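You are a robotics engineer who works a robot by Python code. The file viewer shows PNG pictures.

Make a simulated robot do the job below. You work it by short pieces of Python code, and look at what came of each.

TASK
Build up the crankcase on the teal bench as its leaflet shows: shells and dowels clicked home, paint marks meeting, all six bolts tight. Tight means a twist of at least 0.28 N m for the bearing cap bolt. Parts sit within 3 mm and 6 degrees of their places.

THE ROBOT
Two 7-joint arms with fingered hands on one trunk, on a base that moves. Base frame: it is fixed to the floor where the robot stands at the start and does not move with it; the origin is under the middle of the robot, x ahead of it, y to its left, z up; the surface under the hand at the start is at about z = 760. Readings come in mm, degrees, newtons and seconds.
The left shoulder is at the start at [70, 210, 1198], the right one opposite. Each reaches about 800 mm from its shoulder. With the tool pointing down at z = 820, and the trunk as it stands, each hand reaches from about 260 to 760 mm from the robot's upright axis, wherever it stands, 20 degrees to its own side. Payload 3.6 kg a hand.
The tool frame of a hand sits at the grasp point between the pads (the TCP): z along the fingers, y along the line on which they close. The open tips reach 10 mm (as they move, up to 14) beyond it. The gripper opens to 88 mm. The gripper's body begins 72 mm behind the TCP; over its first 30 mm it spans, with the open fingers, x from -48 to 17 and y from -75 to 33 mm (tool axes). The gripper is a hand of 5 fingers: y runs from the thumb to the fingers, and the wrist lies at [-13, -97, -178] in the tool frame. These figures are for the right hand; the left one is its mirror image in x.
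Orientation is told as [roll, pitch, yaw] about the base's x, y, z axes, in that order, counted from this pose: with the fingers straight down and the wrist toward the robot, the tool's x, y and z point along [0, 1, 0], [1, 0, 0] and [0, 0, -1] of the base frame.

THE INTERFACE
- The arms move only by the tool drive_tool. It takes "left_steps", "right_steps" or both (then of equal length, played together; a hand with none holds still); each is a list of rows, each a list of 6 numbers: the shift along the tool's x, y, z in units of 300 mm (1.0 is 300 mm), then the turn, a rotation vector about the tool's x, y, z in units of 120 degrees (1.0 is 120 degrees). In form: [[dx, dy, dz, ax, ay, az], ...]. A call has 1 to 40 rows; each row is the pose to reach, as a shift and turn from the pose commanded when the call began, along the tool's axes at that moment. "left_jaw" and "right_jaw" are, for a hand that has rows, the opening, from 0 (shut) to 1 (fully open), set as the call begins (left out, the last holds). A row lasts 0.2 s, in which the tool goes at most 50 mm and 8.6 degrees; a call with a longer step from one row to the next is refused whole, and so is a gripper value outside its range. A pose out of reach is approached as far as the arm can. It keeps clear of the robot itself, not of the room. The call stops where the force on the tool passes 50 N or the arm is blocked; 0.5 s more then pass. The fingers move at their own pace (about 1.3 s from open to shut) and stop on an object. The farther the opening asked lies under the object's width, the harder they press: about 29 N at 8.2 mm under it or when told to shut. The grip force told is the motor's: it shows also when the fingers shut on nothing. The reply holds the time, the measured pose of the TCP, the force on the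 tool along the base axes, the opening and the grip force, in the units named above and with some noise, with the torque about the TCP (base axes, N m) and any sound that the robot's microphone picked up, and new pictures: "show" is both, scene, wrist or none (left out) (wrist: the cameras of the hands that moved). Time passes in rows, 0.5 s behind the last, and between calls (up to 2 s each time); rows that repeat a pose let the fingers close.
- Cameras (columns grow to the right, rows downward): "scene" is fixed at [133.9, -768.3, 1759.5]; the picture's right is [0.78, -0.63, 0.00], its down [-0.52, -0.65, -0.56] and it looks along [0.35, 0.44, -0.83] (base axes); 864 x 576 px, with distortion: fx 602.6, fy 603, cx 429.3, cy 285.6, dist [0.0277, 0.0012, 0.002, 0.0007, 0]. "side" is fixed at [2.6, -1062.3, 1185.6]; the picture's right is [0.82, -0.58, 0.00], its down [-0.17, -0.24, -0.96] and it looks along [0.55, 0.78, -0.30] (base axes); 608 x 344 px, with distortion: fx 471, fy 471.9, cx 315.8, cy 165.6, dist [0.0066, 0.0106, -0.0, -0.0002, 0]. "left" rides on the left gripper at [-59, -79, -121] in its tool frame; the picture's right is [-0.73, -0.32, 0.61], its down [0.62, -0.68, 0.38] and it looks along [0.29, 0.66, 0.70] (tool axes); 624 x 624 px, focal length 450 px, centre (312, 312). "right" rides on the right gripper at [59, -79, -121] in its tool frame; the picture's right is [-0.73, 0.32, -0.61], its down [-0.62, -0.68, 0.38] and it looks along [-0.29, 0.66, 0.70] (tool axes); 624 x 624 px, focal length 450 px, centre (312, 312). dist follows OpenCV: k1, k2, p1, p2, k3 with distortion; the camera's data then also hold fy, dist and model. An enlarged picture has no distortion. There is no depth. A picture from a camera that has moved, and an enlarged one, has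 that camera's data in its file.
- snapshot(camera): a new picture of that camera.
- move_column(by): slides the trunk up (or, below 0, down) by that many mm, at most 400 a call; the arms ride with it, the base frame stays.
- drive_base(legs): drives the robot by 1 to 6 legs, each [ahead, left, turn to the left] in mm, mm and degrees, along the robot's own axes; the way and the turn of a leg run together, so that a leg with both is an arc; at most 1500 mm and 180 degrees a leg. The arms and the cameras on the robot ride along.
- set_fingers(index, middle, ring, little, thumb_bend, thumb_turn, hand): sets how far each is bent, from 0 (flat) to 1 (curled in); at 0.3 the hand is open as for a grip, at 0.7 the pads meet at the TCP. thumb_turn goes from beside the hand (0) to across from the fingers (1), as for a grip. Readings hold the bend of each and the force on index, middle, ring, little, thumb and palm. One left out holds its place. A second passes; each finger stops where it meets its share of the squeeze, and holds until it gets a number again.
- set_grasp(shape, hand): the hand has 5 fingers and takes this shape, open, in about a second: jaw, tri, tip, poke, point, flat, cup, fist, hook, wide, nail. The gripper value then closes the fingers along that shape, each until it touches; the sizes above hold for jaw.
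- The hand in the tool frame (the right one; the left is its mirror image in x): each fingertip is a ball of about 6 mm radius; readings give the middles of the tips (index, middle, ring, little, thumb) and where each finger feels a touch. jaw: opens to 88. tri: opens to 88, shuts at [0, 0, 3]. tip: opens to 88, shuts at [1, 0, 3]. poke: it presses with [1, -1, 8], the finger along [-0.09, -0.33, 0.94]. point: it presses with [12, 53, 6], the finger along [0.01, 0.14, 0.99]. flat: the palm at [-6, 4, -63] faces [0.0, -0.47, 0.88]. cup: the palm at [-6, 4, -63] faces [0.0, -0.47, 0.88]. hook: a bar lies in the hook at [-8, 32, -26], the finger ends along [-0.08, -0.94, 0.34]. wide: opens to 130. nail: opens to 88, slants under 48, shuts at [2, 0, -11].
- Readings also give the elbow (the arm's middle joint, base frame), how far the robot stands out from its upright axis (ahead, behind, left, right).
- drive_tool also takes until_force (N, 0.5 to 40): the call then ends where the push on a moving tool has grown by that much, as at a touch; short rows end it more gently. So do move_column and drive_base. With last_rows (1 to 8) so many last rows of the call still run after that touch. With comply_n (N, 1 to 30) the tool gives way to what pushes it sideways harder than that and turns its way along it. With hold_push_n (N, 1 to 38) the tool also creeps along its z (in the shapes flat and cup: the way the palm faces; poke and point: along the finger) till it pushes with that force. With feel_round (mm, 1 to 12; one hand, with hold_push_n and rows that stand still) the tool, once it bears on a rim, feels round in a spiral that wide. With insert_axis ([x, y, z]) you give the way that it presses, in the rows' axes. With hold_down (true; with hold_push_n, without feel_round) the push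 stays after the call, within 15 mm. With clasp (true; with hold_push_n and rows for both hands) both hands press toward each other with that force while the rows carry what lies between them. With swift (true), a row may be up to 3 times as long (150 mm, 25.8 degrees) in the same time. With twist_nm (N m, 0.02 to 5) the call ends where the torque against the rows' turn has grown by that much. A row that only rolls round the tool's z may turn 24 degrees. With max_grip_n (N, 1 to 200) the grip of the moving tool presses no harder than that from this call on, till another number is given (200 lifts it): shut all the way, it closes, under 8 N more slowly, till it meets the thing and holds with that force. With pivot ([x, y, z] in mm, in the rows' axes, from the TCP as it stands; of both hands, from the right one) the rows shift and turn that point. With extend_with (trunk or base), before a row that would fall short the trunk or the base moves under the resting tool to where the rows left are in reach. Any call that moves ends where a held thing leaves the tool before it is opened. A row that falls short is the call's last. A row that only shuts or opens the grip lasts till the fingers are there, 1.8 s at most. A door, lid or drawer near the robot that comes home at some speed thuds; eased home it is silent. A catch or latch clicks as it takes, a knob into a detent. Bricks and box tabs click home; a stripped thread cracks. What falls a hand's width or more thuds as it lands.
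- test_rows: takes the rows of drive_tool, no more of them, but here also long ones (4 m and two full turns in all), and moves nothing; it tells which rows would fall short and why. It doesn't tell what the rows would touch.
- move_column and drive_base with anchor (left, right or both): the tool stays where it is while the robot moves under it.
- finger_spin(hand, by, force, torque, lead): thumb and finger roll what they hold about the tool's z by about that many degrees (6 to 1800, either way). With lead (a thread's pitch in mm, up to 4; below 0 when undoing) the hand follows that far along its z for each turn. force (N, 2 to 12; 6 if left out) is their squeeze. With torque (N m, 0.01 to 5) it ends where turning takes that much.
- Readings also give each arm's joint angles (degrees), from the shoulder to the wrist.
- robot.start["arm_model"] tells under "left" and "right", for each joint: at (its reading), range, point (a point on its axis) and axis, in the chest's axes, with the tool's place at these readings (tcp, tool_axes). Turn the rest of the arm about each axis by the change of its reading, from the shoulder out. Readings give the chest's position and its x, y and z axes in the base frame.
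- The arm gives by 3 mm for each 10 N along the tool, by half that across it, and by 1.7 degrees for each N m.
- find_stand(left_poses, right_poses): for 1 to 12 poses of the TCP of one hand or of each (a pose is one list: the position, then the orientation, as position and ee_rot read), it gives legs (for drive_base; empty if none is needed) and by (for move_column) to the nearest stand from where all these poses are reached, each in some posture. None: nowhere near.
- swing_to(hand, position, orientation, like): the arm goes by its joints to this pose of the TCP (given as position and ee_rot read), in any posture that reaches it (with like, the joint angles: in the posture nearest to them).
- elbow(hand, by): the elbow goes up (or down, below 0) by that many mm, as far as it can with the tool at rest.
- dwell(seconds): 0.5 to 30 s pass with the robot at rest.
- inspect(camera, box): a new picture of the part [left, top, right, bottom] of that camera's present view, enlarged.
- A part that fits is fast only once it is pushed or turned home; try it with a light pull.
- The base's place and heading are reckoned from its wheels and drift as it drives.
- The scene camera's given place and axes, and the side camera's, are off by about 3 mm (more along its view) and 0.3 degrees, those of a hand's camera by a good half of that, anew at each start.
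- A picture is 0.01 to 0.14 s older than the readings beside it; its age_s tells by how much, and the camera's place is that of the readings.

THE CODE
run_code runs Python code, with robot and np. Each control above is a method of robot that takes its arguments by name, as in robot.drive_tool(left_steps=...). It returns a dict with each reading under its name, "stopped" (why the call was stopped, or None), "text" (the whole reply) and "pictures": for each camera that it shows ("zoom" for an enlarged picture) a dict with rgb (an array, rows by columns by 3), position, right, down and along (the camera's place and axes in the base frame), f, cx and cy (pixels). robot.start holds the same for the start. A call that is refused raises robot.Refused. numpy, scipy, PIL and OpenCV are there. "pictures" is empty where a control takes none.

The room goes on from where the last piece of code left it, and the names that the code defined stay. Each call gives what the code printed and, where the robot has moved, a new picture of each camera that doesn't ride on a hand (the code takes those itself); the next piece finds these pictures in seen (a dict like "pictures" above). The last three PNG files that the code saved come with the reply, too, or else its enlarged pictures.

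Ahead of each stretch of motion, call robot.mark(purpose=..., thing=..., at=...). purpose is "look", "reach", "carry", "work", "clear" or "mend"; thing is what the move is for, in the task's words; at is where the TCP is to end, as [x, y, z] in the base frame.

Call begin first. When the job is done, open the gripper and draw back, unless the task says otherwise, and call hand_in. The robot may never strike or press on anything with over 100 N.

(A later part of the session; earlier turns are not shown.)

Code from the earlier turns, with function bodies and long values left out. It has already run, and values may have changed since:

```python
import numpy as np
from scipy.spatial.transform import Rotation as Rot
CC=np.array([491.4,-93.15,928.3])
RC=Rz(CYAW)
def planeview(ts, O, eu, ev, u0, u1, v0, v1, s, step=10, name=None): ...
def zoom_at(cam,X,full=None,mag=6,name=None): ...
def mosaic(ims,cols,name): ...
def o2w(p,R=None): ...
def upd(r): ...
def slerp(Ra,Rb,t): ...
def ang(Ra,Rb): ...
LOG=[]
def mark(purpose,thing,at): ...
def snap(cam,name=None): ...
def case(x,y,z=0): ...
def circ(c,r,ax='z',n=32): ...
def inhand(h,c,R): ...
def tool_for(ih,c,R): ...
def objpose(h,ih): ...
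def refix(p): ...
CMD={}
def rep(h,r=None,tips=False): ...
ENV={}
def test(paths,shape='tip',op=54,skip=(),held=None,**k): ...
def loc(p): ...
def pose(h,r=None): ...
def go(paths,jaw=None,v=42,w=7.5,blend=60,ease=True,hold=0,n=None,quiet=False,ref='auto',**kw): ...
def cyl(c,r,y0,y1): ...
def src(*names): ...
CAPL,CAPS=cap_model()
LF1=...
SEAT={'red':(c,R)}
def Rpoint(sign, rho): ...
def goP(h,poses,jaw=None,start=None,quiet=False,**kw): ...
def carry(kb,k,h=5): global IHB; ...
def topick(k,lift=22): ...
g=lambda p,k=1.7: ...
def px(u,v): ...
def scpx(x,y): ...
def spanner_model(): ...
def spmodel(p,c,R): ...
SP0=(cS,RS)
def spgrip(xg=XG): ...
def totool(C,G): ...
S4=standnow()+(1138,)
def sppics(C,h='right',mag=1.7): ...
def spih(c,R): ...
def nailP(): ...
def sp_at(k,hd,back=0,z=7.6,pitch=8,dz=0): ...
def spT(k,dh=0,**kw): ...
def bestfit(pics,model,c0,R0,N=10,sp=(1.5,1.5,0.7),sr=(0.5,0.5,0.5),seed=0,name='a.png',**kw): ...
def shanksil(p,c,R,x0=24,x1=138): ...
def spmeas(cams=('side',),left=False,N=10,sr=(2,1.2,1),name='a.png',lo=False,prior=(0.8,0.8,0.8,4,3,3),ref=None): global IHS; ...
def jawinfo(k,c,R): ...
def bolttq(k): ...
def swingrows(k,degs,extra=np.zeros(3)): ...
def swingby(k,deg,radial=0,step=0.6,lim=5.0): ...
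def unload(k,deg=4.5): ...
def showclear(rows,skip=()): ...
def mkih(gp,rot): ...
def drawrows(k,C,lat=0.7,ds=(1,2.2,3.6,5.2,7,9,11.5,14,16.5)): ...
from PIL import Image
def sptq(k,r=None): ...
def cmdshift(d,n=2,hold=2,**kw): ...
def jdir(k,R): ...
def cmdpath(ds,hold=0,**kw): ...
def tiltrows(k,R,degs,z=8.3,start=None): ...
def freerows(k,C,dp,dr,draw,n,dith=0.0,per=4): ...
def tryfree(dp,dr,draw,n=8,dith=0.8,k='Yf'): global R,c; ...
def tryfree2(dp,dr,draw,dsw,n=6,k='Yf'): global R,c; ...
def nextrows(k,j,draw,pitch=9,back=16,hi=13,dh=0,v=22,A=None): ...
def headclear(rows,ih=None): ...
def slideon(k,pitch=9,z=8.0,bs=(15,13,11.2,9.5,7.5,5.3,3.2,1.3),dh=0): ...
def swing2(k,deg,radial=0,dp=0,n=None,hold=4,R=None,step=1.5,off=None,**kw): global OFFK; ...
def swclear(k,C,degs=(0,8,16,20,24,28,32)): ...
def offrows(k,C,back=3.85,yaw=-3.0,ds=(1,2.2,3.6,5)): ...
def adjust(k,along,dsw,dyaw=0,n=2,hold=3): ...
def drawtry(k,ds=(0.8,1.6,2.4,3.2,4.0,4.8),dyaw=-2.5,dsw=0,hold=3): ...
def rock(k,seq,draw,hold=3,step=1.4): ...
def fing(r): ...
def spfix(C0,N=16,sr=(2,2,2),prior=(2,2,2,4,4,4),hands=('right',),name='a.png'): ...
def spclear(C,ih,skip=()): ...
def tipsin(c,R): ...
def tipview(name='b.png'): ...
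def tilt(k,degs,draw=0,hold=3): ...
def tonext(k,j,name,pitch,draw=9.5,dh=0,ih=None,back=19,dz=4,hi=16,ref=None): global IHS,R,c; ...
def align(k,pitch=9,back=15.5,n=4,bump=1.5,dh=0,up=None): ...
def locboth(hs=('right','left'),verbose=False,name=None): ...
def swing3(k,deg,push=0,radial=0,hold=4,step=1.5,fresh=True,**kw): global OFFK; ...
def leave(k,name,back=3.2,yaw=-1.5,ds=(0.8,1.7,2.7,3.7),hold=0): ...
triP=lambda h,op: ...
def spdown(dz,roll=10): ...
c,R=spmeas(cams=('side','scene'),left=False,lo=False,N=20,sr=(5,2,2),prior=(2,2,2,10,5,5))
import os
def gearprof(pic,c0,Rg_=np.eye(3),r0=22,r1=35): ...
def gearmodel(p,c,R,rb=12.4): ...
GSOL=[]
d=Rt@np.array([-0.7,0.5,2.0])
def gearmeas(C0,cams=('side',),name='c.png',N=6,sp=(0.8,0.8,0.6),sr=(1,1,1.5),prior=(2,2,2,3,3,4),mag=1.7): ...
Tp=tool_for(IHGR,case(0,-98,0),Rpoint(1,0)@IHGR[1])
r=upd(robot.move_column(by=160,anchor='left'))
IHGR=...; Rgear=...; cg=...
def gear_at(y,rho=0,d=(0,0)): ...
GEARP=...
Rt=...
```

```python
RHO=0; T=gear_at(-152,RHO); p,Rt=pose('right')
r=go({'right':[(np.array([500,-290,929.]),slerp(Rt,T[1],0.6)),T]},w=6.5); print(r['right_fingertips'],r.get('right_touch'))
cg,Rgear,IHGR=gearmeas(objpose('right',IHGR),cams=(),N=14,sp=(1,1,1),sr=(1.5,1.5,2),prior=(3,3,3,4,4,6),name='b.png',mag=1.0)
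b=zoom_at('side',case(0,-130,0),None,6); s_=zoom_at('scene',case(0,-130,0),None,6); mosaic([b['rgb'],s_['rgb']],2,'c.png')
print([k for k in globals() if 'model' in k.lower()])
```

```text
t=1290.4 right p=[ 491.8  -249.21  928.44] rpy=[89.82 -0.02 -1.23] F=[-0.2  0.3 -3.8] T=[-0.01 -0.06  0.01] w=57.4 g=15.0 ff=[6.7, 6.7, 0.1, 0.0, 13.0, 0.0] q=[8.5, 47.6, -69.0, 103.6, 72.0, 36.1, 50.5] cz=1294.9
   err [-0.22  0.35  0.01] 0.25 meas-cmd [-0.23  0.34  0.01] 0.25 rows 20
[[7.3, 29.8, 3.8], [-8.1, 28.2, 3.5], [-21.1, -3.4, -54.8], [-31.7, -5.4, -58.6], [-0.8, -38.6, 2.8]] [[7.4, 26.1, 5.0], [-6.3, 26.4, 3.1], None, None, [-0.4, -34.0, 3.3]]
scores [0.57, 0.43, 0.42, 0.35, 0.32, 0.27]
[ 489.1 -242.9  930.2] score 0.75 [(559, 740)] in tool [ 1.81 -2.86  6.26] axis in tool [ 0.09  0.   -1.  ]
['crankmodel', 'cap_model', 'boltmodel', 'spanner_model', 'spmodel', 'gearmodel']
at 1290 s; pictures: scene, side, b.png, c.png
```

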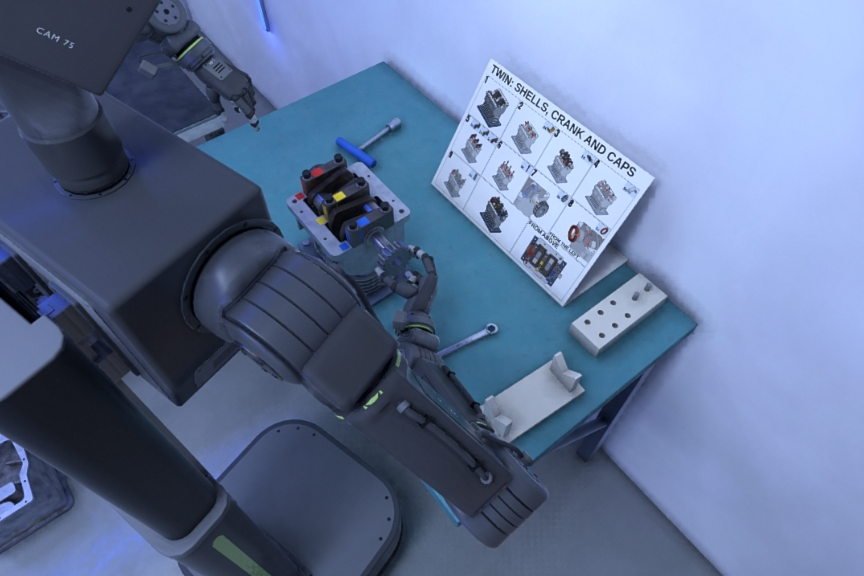

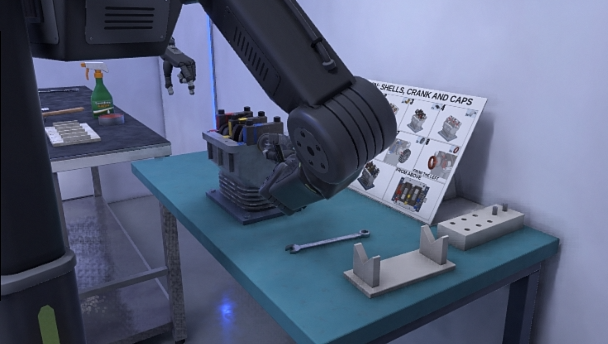

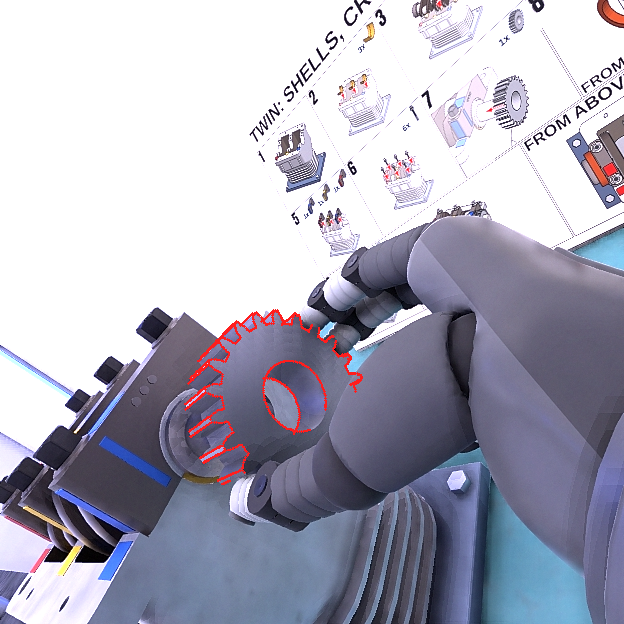

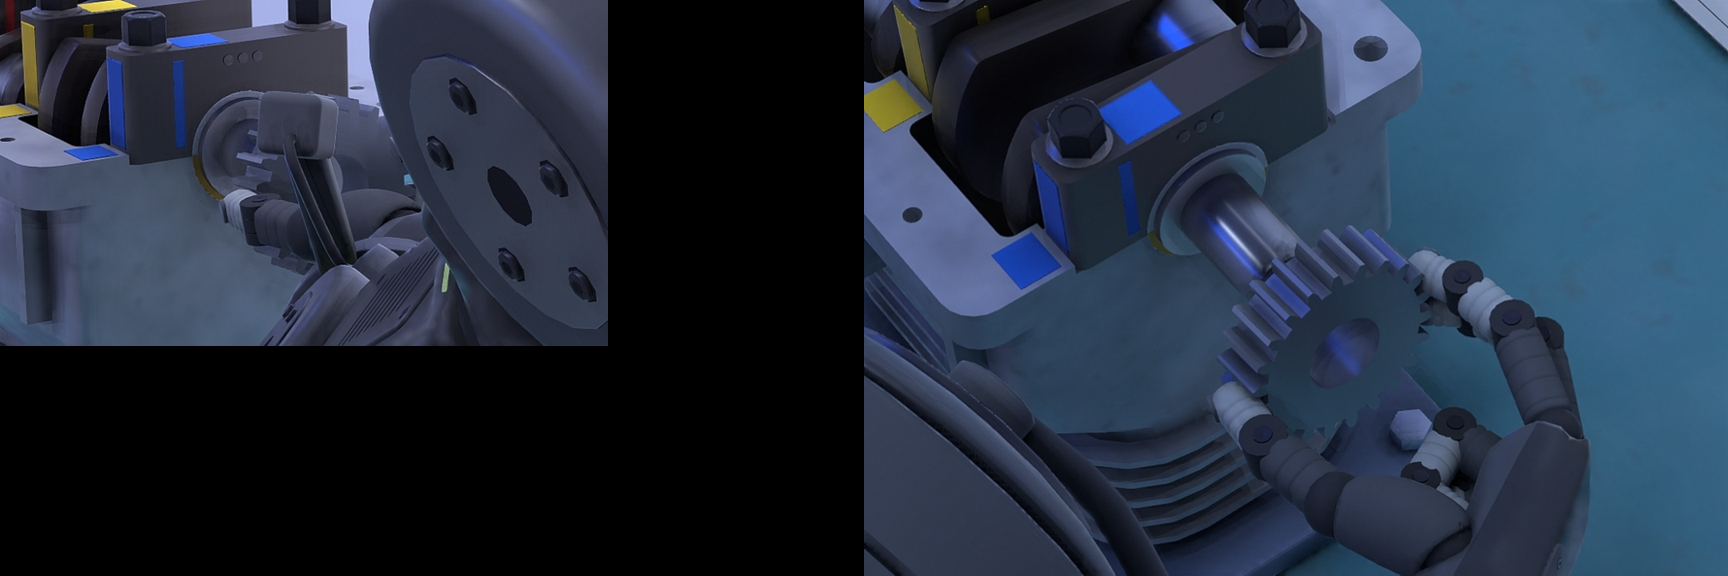

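```python
CB=SEAT['B']
def capBmodel(p,c,R): return list(CAPL)+[circ([0,-14,0],19,'y'),circ([0,-50,0],11.2,'y')], list(CAPS)+[cyl((0,0),19,-14,10),cyl((0,0),12,-50,-14)]
def relgear(G0,show='c.png',gN=10):
    f=snap('right'); pr=refix(zoom_at('right',CB[0]+[-15,-25,15],f,1.8)); pg=refix(zoom_at('right',G0[0],f,1.8)); ps=zoom_at('scene',case(0,-115,5),None,6); out={}
    for nm,pc_,pg_,pri in (('right',pr,pg,(3,3,3,0.35,0.35,0.35)),('scene',ps,ps,(1.5,1.5,1.5,0.1,0.1,0.1))):
        hs=('right',) if nm=='right' else ()
        cg,Rr,s,n=bestfit([pg_],gearmodel,*G0,N=gN,sp=(1,1,1),sr=(1.2,1.2,1.5),prior=(2.5,2.5,2.5,4,4,5),hands=('right',),name='g_%s.png'%nm,gain=1.8,win=(2.0,1.3,0.9,0.6))
        cc,Rc,s2,n2=bestfit([pc_],capBmodel,*CB,N=10,sp=(1.5,1.5,1.5),sr=(0.1,0.1,0.1),prior=pri,hands=('right',),extra=[(cg,Rr,GSOL)],name='k_%s.png'%nm,gain=1.8,win=(2.5,1.5,1.0,0.6))
        Q=CB[1]@Rc.T; c2=CB[0]+Q@(cg-cc); R2=Q@Rr; ax=R2[:,2]*np.sign(R2[1,2]); out[nm]=(c2,R2,cg,Rr,cc-CB[0],Q)
        print(nm,'gear score',round(s,2),'cap score',round(s2,2),'cap off',(cc-CB[0]).round(1),round(ang(Rc,CB[1]),2),'| gear in case',(RC.T@(c2-CC)).round(2),'axis',(RC.T@ax).round(3))
    ims=[Image.open(x).resize((480,480) if 'right' in x else (720,480)) for x in('g_right.png','k_right.png','g_scene.png','k_scene.png')]; mosaic(ims,2,show)
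    for x in('g_right.png','k_right.png','g_scene.png','k_scene.png'): os.remove(x)
    return out
O=relgear((cg,Rgear))
```

```text
scores [0.78, 0.78, 0.78, 0.78, 0.78, 0.78]
scores [0.66, 0.56, 0.54, 0.5, 0.5, 0.49]
right gear score 0.78 cap score 0.64 cap off [ 1.2 -0.6  2. ] 0.16 | gear in case [  -1.48 -148.92   -0.03] axis [-0.01  1.   -0.09]
scores [0.74, 0.74, 0.48, 0.44, 0.25, 0.25]
scores [0.54, 0.53, 0.53, 0.53, 0.52, 0.52]
scene gear score 0.74 cap score 0.51 cap off [-0.6  0.2  0.2] 0.17 | gear in case [  -1.59 -148.41    0.36] axis [-0.01  0.99 -0.1 ]
at 1290 s; pictures: c.png
```

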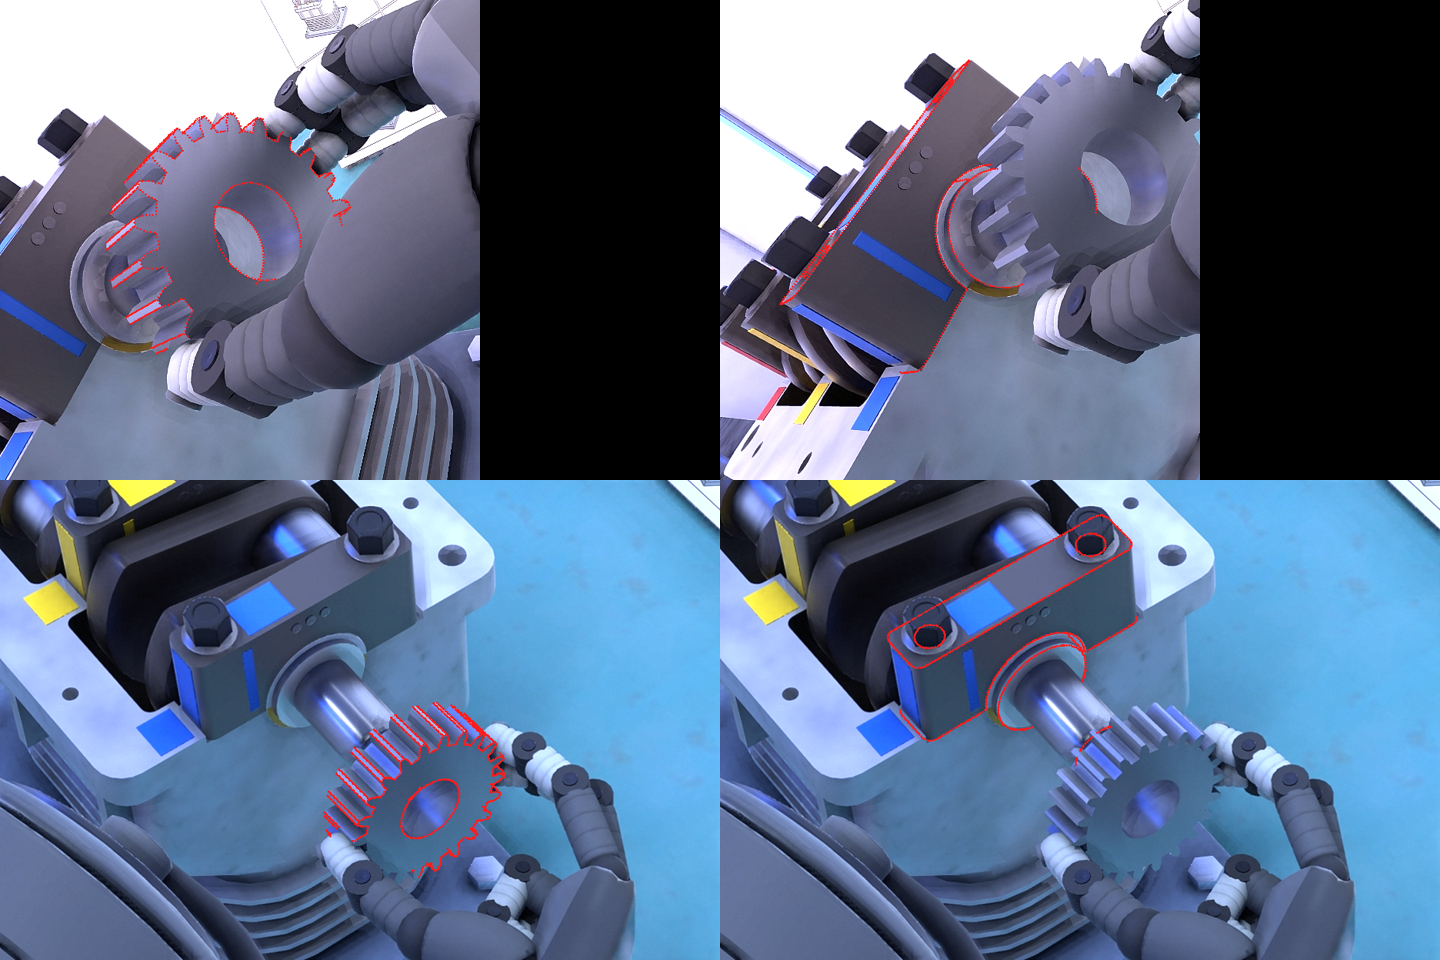

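```python
def gearstate(O):
    c2=(O['right'][0]+O['scene'][0])/2; ax=sum(O[k][1][:,2]*np.sign(O[k][1][1,2]) for k in O); return c2,ax/np.linalg.norm(ax)
def gearrows(O,ys,dz=0.0,nfix=2):
    c2,ax=gearstate(O); p,Rt=o2w(*CMD['right']); off=O['right'][4]; g=c2+off+(p-pose('right')[0]); Q=Rot.align_vectors([RC[:,1]],[ax])[0].as_rotvec(); rows=[]; gc=RC.T@(c2-CC)
    for i,y in enumerate(ys):
        s=min(1,(i+1)/nfix); Qs=Rot.from_rotvec(Q*s).as_matrix(); d=RC@np.array([-gc[0]*s,y-gc[1],(dz-gc[2])*s]); rows.append((g+d+Qs@(p-g),Qs@Rt))
    return rows,(p,Rt)
rows,st=gearrows(O,(-146.5,-143,-139.5,-137),nfix=3)
r=goP('right',rows,start=st,until_force=4); print(r['right_fingertips'],r.get('right_touch'))
IHGR=inhand('right',*objpose('right',IHGR))
def gearguess(O):
    return objpose('right',IHGR)
O=relgear(objpose('right',IHGR))
```

```text
t=1291.6 right p=[ 493.99 -236.28  928.67] rpy=[95.02  0.06 -1.76] F=[ 0.  -0.1 -3. ] T=[-0.01  0.04 -0.02] w=57.4 g=15.0 ff=[6.8, 6.6, 0.0, 0.0, 12.9, 0.0] q=[9.9, 43.8, -70.7, 99.2, 67.9, 40.4, 56.6] cz=1294.9
[[7.3, 29.8, 3.8], [-8.1, 28.2, 3.5], [-21.1, -3.4, -54.8], [-31.7, -5.4, -58.6], [-0.8, -38.6, 2.8]] [[7.0, 26.6, 3.7], [-5.7, 25.7, 3.4], None, None, [0.1, -34.3, 3.4]]
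scores [0.79, 0.79, 0.79, 0.79, 0.79, 0.79]
scores [0.8, 0.8, 0.69, 0.69, 0.68, 0.68]
right gear score 0.8 cap score 0.81 cap off [ 3.7 -0.4  1.7] 1.86 | gear in case [  -0.63 -135.67   -1.28] axis [0.   1.   0.03]
scores [0.82, 0.29, 0.29, 0.28, 0.25, 0.23]
scores [0.54, 0.54, 0.53, 0.53, 0.53, 0.53]
scene gear score 0.82 cap score 0.53 cap off [-0.5  0.2  0.1] 0.17 | gear in case [  -0.79 -135.67    0.83] axis [ 0.    1.   -0.01]
at 1292 s; pictures: scene, side, c.png
```

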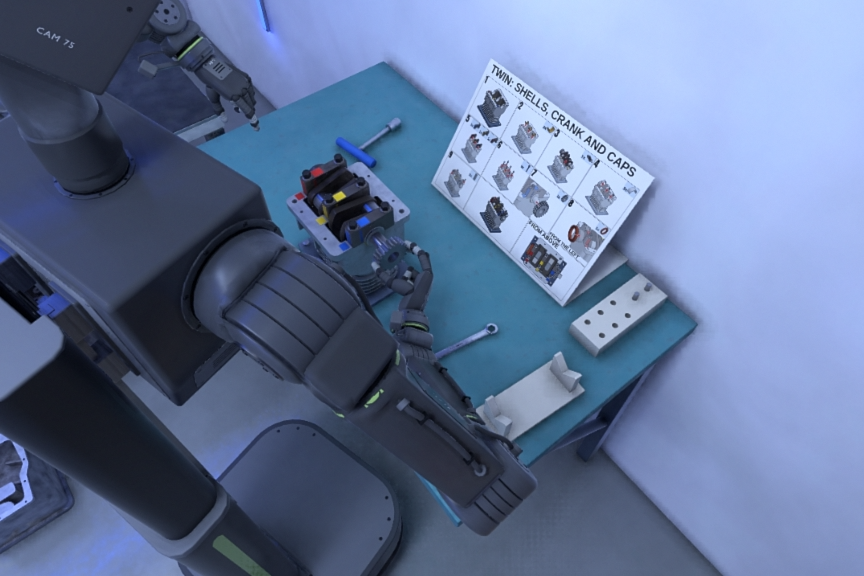

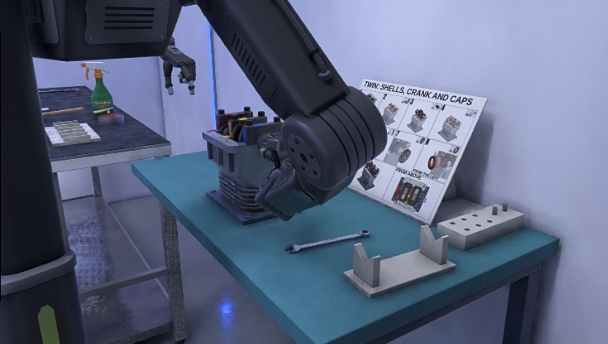

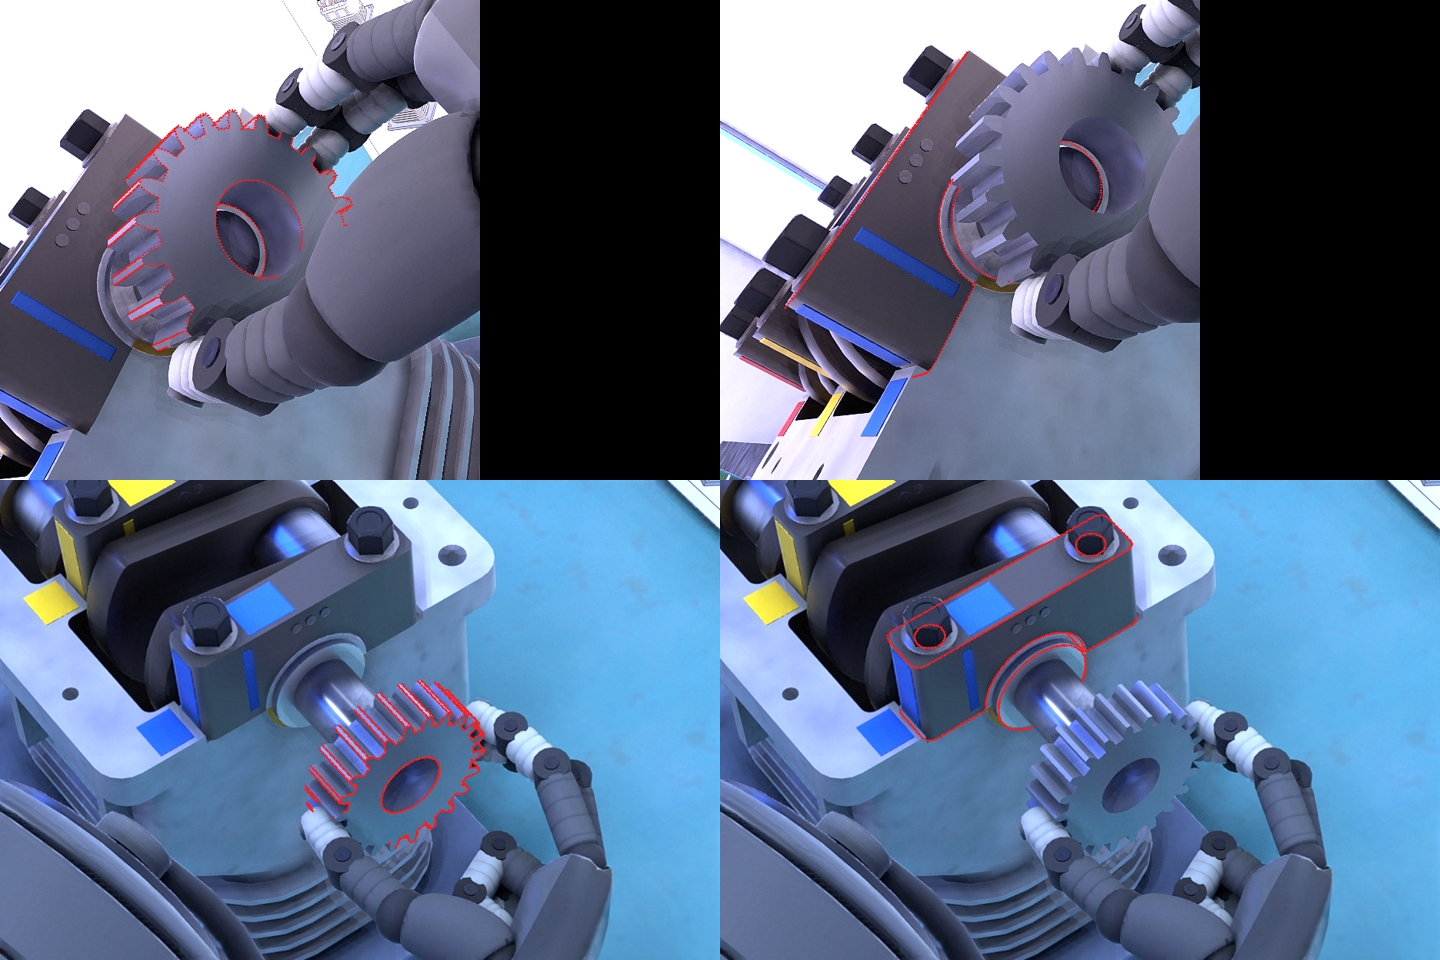

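```python
f=snap('right'); cg_,Rg_=O['right'][2:4]; pr=refix(zoom_at('right',CB[0]+[-15,-25,15],f,1.8)); pz=refix(zoom_at('right',cg_,f,5))
def capBmodel(p,c,R): return list(CAPL)+[circ([0,-14,0],19,'y'),circ([0,-50,0],11.2,'y')], list(CAPS)+[cyl((0,0),19,-14,10),cyl((0,0),12,-49,-14)]
def nosemodel(p,c,R): return [circ([0,-50,0],11.2,'y',64)],[]
for pri in (0.02,0.1):
    cc,Rc,s2,n2=bestfit([pr,pz],capBmodel,CB[0]+[1.5,-0.5,1.5],CB[1],N=10,sp=(1.2,1.2,1.2),sr=(0.01,0.01,0.01),prior=(3,3,3,pri,pri,pri),hands=('right',),extra=[(cg_,Rg_,GSOL)],name='c.png',gain=1.8,win=(2.5,1.5,1.0,0.6))
    Q=CB[1]@Rc.T; c2=CB[0]+Q@(cg_-cc); ax=Q@Rg_[:,2]; print(pri,round(s2,2),n2,(cc-CB[0]).round(2),round(ang(Rc,CB[1]),2),'gear in case',(RC.T@(c2-CC)).round(2),(RC.T@ax).round(3))
print('nose axis in case frame by cap seat',RC.T@(CB[0]+CB[1]@[0,-50,0]-CC))
```

```text
scores [0.61, 0.61, 0.61, 0.61, 0.61, 0.61]
0.02 0.62 [(320, 508), (25, 37)] [3.79 0.62 2.05] 0.0 gear in case [  -0.85 -136.67    0.29] [-0. -1.  0.]
scores [0.64, 0.64, 0.64, 0.63, 0.63, 0.63]
0.1 0.64 [(330, 508), (25, 37)] [3.83 0.67 2.05] 0.08 gear in case [  -0.87 -136.73    0.34] [-0.   -1.    0.01]
nose axis in case frame by cap seat [   0.39 -125.63   -0.05]
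at 1292 s; pictures: c.png
```

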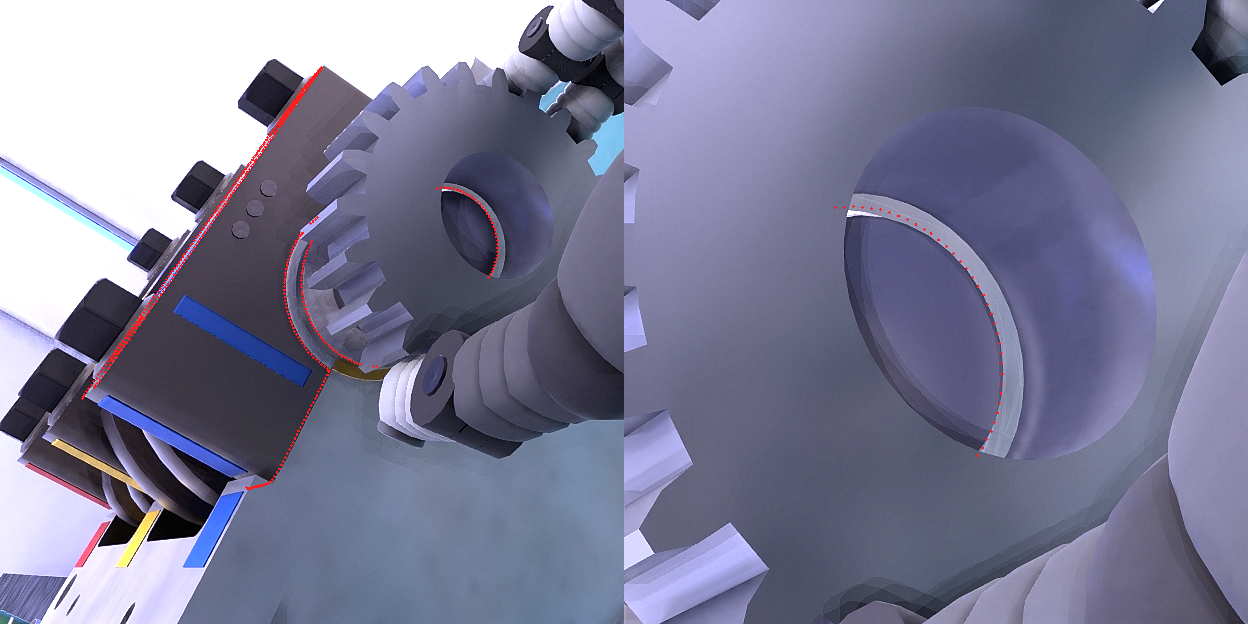

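```python
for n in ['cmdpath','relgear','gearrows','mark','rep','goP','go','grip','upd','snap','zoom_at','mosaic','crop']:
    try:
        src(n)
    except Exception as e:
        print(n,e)
print(pose('right'))
print(RC, CC)
```

```text
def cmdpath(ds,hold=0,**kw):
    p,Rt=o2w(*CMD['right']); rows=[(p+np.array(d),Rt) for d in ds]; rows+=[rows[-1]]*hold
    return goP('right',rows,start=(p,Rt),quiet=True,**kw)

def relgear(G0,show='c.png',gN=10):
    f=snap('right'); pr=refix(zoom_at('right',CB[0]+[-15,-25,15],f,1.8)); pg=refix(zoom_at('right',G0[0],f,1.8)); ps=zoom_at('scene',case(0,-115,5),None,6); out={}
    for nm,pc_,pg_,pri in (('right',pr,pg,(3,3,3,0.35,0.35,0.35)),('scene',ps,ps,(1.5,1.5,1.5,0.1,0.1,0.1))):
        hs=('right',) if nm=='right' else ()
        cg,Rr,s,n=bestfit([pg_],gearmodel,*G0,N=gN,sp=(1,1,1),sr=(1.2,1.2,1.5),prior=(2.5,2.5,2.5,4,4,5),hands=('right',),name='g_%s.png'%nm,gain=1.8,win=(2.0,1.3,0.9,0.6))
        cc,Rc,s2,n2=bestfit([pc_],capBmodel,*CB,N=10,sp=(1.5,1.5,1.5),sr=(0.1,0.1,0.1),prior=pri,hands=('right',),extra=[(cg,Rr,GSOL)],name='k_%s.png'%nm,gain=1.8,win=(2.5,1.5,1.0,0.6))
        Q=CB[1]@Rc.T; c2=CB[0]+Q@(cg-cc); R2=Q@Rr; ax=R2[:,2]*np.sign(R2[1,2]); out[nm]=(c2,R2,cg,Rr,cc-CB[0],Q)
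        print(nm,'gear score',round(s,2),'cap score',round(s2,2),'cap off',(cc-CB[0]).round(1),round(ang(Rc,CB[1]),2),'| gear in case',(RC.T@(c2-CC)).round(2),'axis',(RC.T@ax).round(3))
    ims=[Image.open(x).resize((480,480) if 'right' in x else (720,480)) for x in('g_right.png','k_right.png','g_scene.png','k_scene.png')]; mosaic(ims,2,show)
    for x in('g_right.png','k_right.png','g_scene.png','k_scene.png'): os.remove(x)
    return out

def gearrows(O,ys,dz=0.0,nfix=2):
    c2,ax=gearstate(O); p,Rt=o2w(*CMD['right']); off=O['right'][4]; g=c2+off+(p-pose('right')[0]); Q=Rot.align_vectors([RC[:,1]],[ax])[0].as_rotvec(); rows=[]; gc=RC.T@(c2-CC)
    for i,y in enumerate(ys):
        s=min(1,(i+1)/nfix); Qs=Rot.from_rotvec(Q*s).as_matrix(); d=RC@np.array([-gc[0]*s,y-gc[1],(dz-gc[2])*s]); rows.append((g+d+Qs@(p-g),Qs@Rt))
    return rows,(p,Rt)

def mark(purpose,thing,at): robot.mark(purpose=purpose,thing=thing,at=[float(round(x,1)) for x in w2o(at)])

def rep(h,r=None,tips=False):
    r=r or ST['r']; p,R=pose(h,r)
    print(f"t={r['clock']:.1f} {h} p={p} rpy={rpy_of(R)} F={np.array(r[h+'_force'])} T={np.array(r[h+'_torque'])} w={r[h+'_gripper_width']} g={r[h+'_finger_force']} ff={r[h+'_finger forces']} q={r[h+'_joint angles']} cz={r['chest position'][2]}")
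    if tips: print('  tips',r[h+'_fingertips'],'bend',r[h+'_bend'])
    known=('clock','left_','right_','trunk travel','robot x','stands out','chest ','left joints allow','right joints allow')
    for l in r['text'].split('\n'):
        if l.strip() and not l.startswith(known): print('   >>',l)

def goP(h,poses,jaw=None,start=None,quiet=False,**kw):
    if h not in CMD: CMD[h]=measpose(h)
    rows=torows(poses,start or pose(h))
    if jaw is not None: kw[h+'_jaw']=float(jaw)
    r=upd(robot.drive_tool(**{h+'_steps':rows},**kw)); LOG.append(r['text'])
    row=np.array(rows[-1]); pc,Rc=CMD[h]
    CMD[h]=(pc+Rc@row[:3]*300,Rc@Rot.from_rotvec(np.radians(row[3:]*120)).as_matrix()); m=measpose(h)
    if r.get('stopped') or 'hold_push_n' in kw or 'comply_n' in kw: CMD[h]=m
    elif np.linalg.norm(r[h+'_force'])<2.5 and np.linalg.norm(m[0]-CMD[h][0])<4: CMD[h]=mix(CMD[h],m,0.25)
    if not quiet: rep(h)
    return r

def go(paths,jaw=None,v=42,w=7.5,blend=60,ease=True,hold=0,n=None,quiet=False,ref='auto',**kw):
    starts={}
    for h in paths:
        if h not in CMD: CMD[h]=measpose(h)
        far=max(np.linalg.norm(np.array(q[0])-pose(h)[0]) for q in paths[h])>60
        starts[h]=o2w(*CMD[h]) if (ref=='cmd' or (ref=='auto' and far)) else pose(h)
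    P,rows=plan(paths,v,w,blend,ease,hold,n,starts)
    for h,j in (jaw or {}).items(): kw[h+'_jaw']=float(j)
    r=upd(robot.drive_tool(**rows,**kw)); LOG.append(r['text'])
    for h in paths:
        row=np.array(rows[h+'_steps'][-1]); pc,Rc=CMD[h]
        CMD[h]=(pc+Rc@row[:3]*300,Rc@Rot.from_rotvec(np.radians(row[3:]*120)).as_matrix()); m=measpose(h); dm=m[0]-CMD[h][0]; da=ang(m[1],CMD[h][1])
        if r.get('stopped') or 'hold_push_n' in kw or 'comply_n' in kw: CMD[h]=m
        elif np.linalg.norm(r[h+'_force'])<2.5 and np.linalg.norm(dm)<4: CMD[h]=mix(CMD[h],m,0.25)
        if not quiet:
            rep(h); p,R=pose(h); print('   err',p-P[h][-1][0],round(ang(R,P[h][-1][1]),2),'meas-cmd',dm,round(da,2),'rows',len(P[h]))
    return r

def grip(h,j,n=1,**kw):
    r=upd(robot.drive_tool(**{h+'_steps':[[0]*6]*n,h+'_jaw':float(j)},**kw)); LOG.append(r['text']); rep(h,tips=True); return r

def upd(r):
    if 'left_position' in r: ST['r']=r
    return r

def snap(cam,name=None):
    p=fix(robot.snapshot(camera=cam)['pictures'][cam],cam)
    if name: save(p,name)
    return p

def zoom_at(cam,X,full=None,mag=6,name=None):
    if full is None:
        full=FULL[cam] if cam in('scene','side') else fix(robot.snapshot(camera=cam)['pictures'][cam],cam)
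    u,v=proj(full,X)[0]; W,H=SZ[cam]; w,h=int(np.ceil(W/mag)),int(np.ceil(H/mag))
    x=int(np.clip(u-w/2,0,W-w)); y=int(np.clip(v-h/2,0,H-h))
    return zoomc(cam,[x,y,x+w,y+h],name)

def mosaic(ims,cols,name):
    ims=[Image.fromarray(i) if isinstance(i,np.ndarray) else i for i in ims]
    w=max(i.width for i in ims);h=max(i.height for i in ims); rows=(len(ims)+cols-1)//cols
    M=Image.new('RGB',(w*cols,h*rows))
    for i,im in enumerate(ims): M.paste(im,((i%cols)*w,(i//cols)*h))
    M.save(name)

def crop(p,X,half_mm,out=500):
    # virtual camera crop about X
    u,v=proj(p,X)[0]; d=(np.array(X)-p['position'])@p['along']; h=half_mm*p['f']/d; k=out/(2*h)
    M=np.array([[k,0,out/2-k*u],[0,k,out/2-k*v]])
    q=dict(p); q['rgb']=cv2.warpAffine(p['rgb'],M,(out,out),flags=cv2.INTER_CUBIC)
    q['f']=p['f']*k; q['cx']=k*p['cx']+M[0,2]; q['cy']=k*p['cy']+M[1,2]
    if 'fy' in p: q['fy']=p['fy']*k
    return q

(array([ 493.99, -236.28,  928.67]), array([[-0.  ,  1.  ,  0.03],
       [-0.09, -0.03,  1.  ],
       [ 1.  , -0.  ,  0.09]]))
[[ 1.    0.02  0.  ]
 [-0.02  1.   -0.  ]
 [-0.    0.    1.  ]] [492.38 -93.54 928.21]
at 1292 s; pictures: none, as the robot has not moved
```

```python
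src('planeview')
print(LF1)
c=np.mean([np.array(x) for x in (LF1 if not isinstance(LF1,dict) else LF1.values())],axis=0); print(c)
p=zoom_at('scene',c,None,3,'b.png')
p=zoom_at('side',c,None,3,'c.png')
```

```text
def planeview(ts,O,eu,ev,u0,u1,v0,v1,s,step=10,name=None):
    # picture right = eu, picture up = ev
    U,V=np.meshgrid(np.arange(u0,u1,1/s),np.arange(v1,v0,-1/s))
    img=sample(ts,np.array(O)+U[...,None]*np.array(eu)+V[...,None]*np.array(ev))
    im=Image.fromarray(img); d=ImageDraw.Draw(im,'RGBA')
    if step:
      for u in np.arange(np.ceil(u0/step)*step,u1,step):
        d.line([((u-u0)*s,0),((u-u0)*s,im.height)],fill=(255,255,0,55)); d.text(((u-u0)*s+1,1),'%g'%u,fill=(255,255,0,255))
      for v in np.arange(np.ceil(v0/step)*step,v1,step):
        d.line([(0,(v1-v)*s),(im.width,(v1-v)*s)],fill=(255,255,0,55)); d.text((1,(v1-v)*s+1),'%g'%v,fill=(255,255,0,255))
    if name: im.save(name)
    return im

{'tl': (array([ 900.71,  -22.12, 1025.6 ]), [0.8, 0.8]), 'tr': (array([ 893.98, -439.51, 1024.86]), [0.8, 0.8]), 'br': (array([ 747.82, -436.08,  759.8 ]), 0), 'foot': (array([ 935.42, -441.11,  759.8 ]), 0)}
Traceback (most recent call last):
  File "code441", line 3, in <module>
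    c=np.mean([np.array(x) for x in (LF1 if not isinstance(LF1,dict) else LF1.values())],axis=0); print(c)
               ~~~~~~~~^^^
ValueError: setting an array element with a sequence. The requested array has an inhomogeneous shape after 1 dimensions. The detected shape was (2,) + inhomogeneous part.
at 1292 s; pictures: none, as the robot has not moved
```

```python
tl,tr,br=LF1['tl'][0],LF1['tr'][0],LF1['br'][0]
eu=(tr-tl)/np.linalg.norm(tr-tl); ev=(tr-br)/np.linalg.norm(tr-br); Wd=np.linalg.norm(tr-tl); Hh=np.linalg.norm(tr-br); bl=br-eu*Wd
ts=[zoom_at('scene',bl+eu*u+ev*v,None,6) for u in (70,210,350) for v in (75,225)]
im=planeview(ts,bl,eu,ev,0,Wd,0,Hh,3,0,'c.png')
```

```text
at 1292 s; pictures: c.png
```

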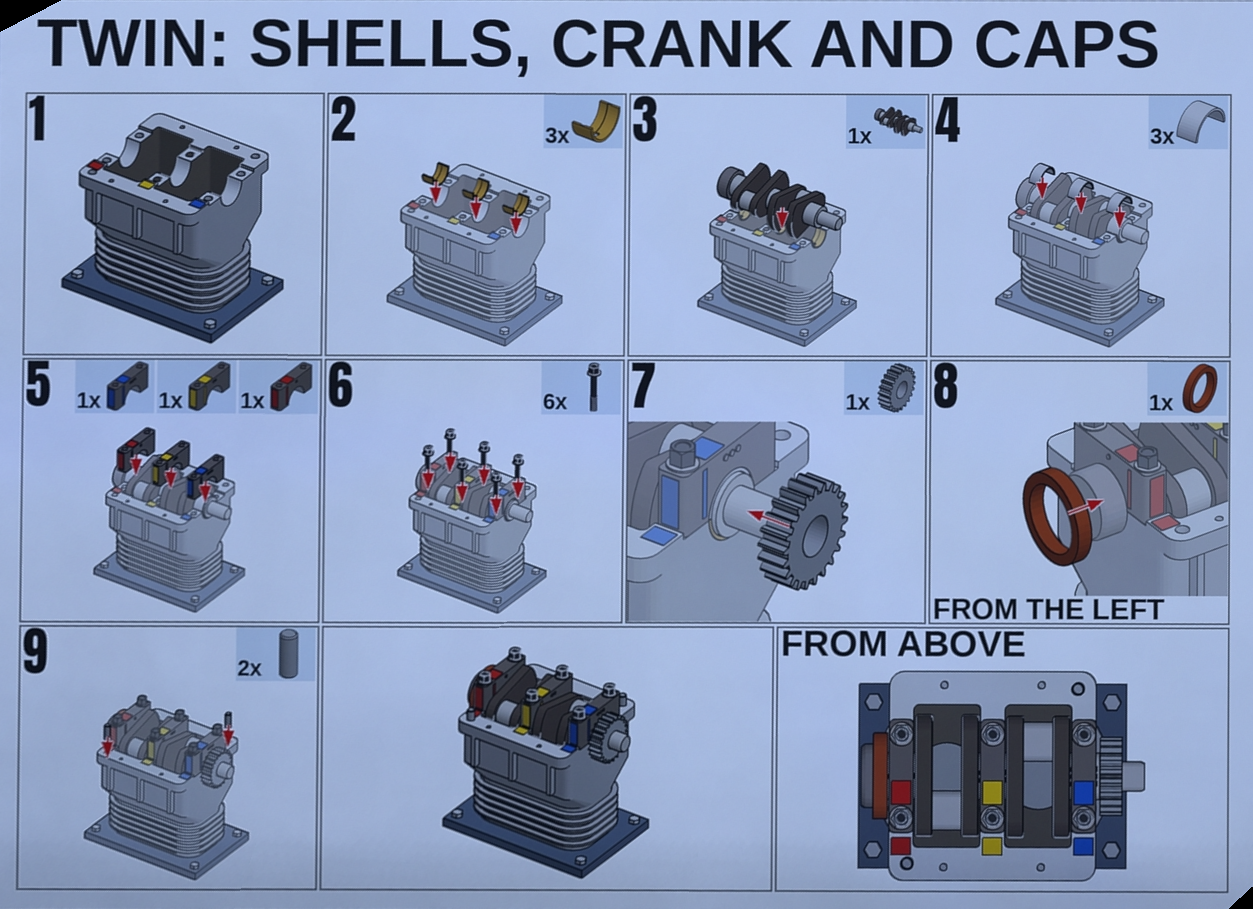

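```python
ey=RC[:,1]; ex=RC[:,0]; ez=RC[:,2]
p0=pose('right')[0]
mark('carry','gear onto the crank nose',p0+ey*38)
lat=ex*1.0-ez*0.7
r=cmdpath([lat*0.6+ey*0.3,lat+ey*1]+[lat+ey*y for y in (2.5,4,6,8,11,14)],until_force=4)
rep('right',tips=True); print(r['stopped'], RC.T@(pose('right')[0]-p0))
```

```text
t=1293.9 right p=[ 494.57 -223.27  927.  ] rpy=[94.98  0.08 -1.76] F=[-0.2  0.2 -2.2] T=[ 0.    0.01 -0.01] w=57.3 g=15.2 ff=[7.0, 5.7, 0.0, 0.1, 12.7, 0.1] q=[10.2, 41.6, -70.3, 98.2, 68.4, 39.3, 55.4] cz=1294.9
  tips [[7.3, 29.8, 3.8], [-8.1, 28.2, 3.5], [-21.1, -3.4, -54.8], [-31.7, -5.4, -58.6], [-0.2, -38.1, 3.1]] bend [0.48, 0.49, 1.0, 1.0, 0.41, 0.99]
None [ 0.32 13.01 -1.67]
at 1294 s; pictures: scene, side
```

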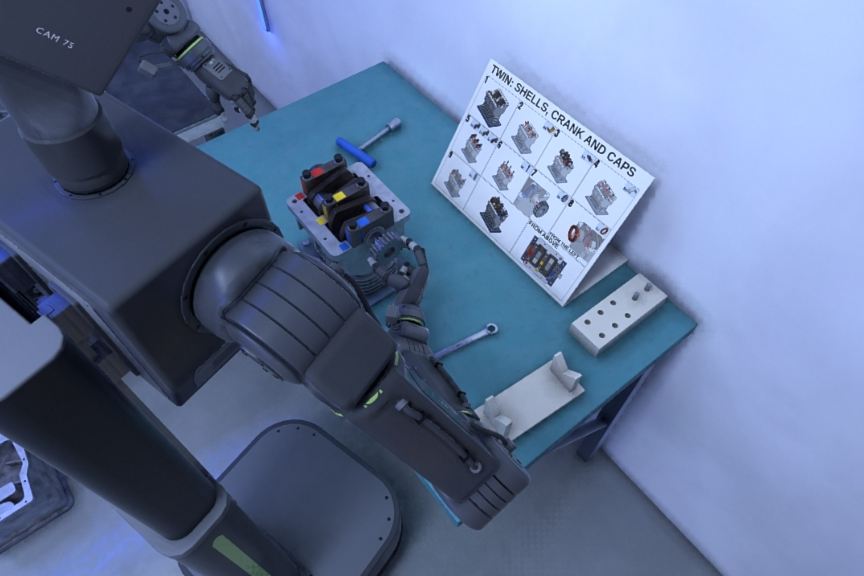

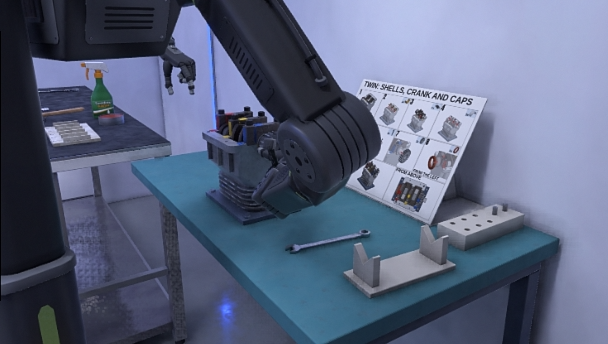

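```python
f=snap('right'); G=objpose('right',IHGR)
a=zoom_at('right',G[0],f,1.8); b=zoom_at('scene',case(0,-115,5),None,6)
mosaic([Image.fromarray(a['rgb']),Image.fromarray(b['rgb']).resize((936,624))],2,'c.png')
```

```text
at 1294 s; pictures: c.png
```

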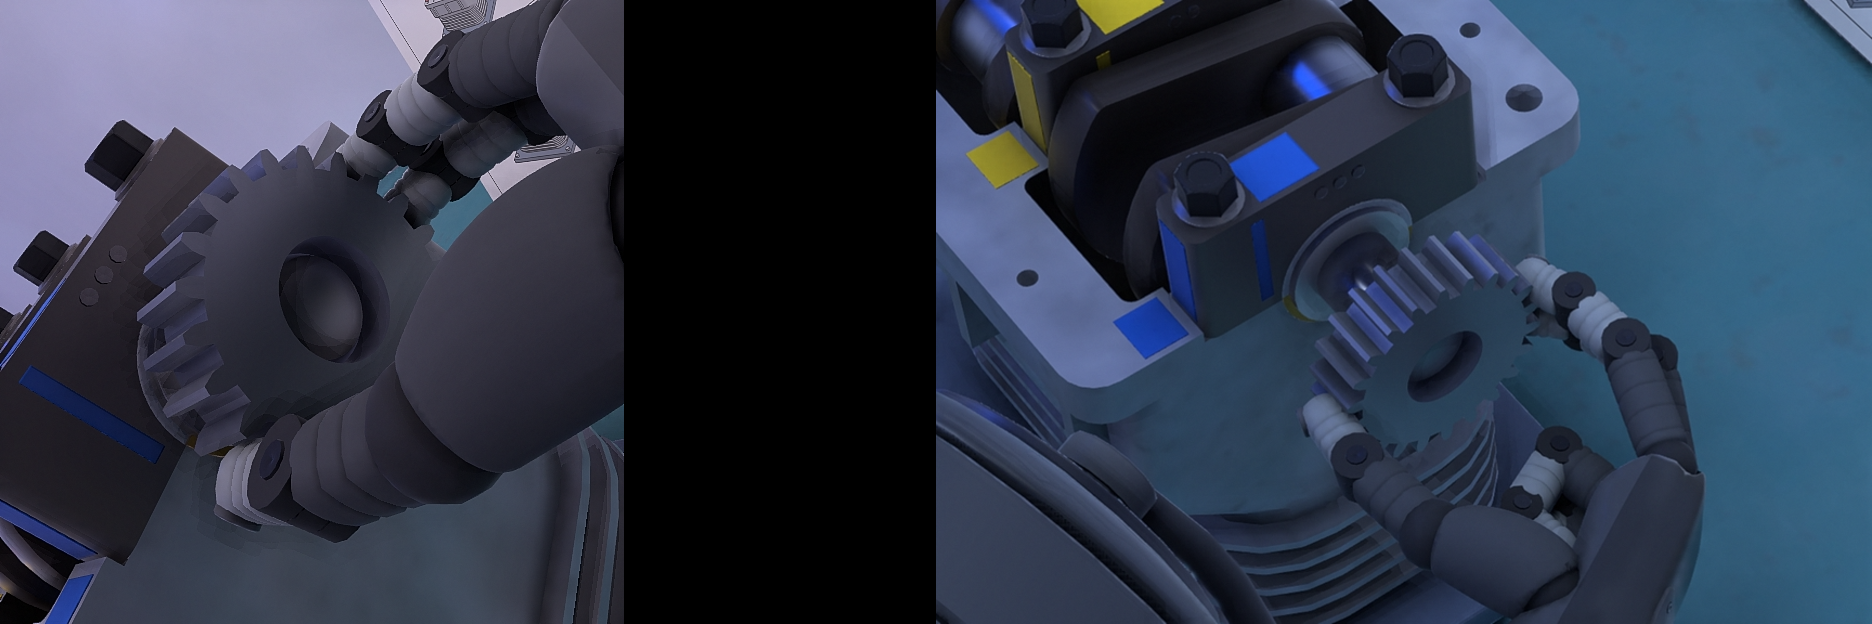

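```python
p1=pose('right')[0]
mark('work','push the gear home on the crank nose',p1+ey*25.5)
r=cmdpath([ey*y+ez*0.3 for y in (5,10,15,19,22,24,25.5,27,28.5,30,31.5)],until_force=6)
rep('right',tips=True); print(r['stopped'], RC.T@(pose('right')[0]-p1))
f=snap('right'); G=objpose('right',IHGR); print(RC.T@(G[0]-CC))
a=zoom_at('right',G[0],f,1.8); b=zoom_at('scene',case(0,-100,5),None,6)
mosaic([Image.fromarray(a['rgb']),Image.fromarray(b['rgb']).resize((936,624))],2,'c.png')
```

```text
t=1296.6 right p=[ 494.69 -198.09  928.71] rpy=[94.87  0.06 -1.77] F=[ 1.1 -3.1 -2.8] T=[-0.03  0.    0.  ] w=56.4 g=15.5 ff=[7.1, 6.2, 0.0, 0.1, 12.6, 0.0] q=[10.3, 37.4, -69.1, 96.9, 69.9, 37.0, 52.0] cz=1294.9
  tips [[7.2, 28.6, 4.3], [-8.1, 28.2, 3.5], [-21.1, -3.4, -54.8], [-31.7, -5.4, -58.6], [-1.3, -37.6, 2.8]] bend [0.48, 0.49, 1.0, 1.0, 0.41, 1.0]
   >> stopped in row 11 (right hand): the force on the tool changed by as much as was asked; the commanded pose now lies on the row's line, as far along as the tool got
stopped in row 11 (right hand): the force on the tool changed by as much as was asked; the commanded pose now lies on the row's line, as far along as the tool got [-0.4  25.18  1.71]
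[  1.63 -98.37   2.83]
at 1297 s; pictures: scene, side, c.png
```

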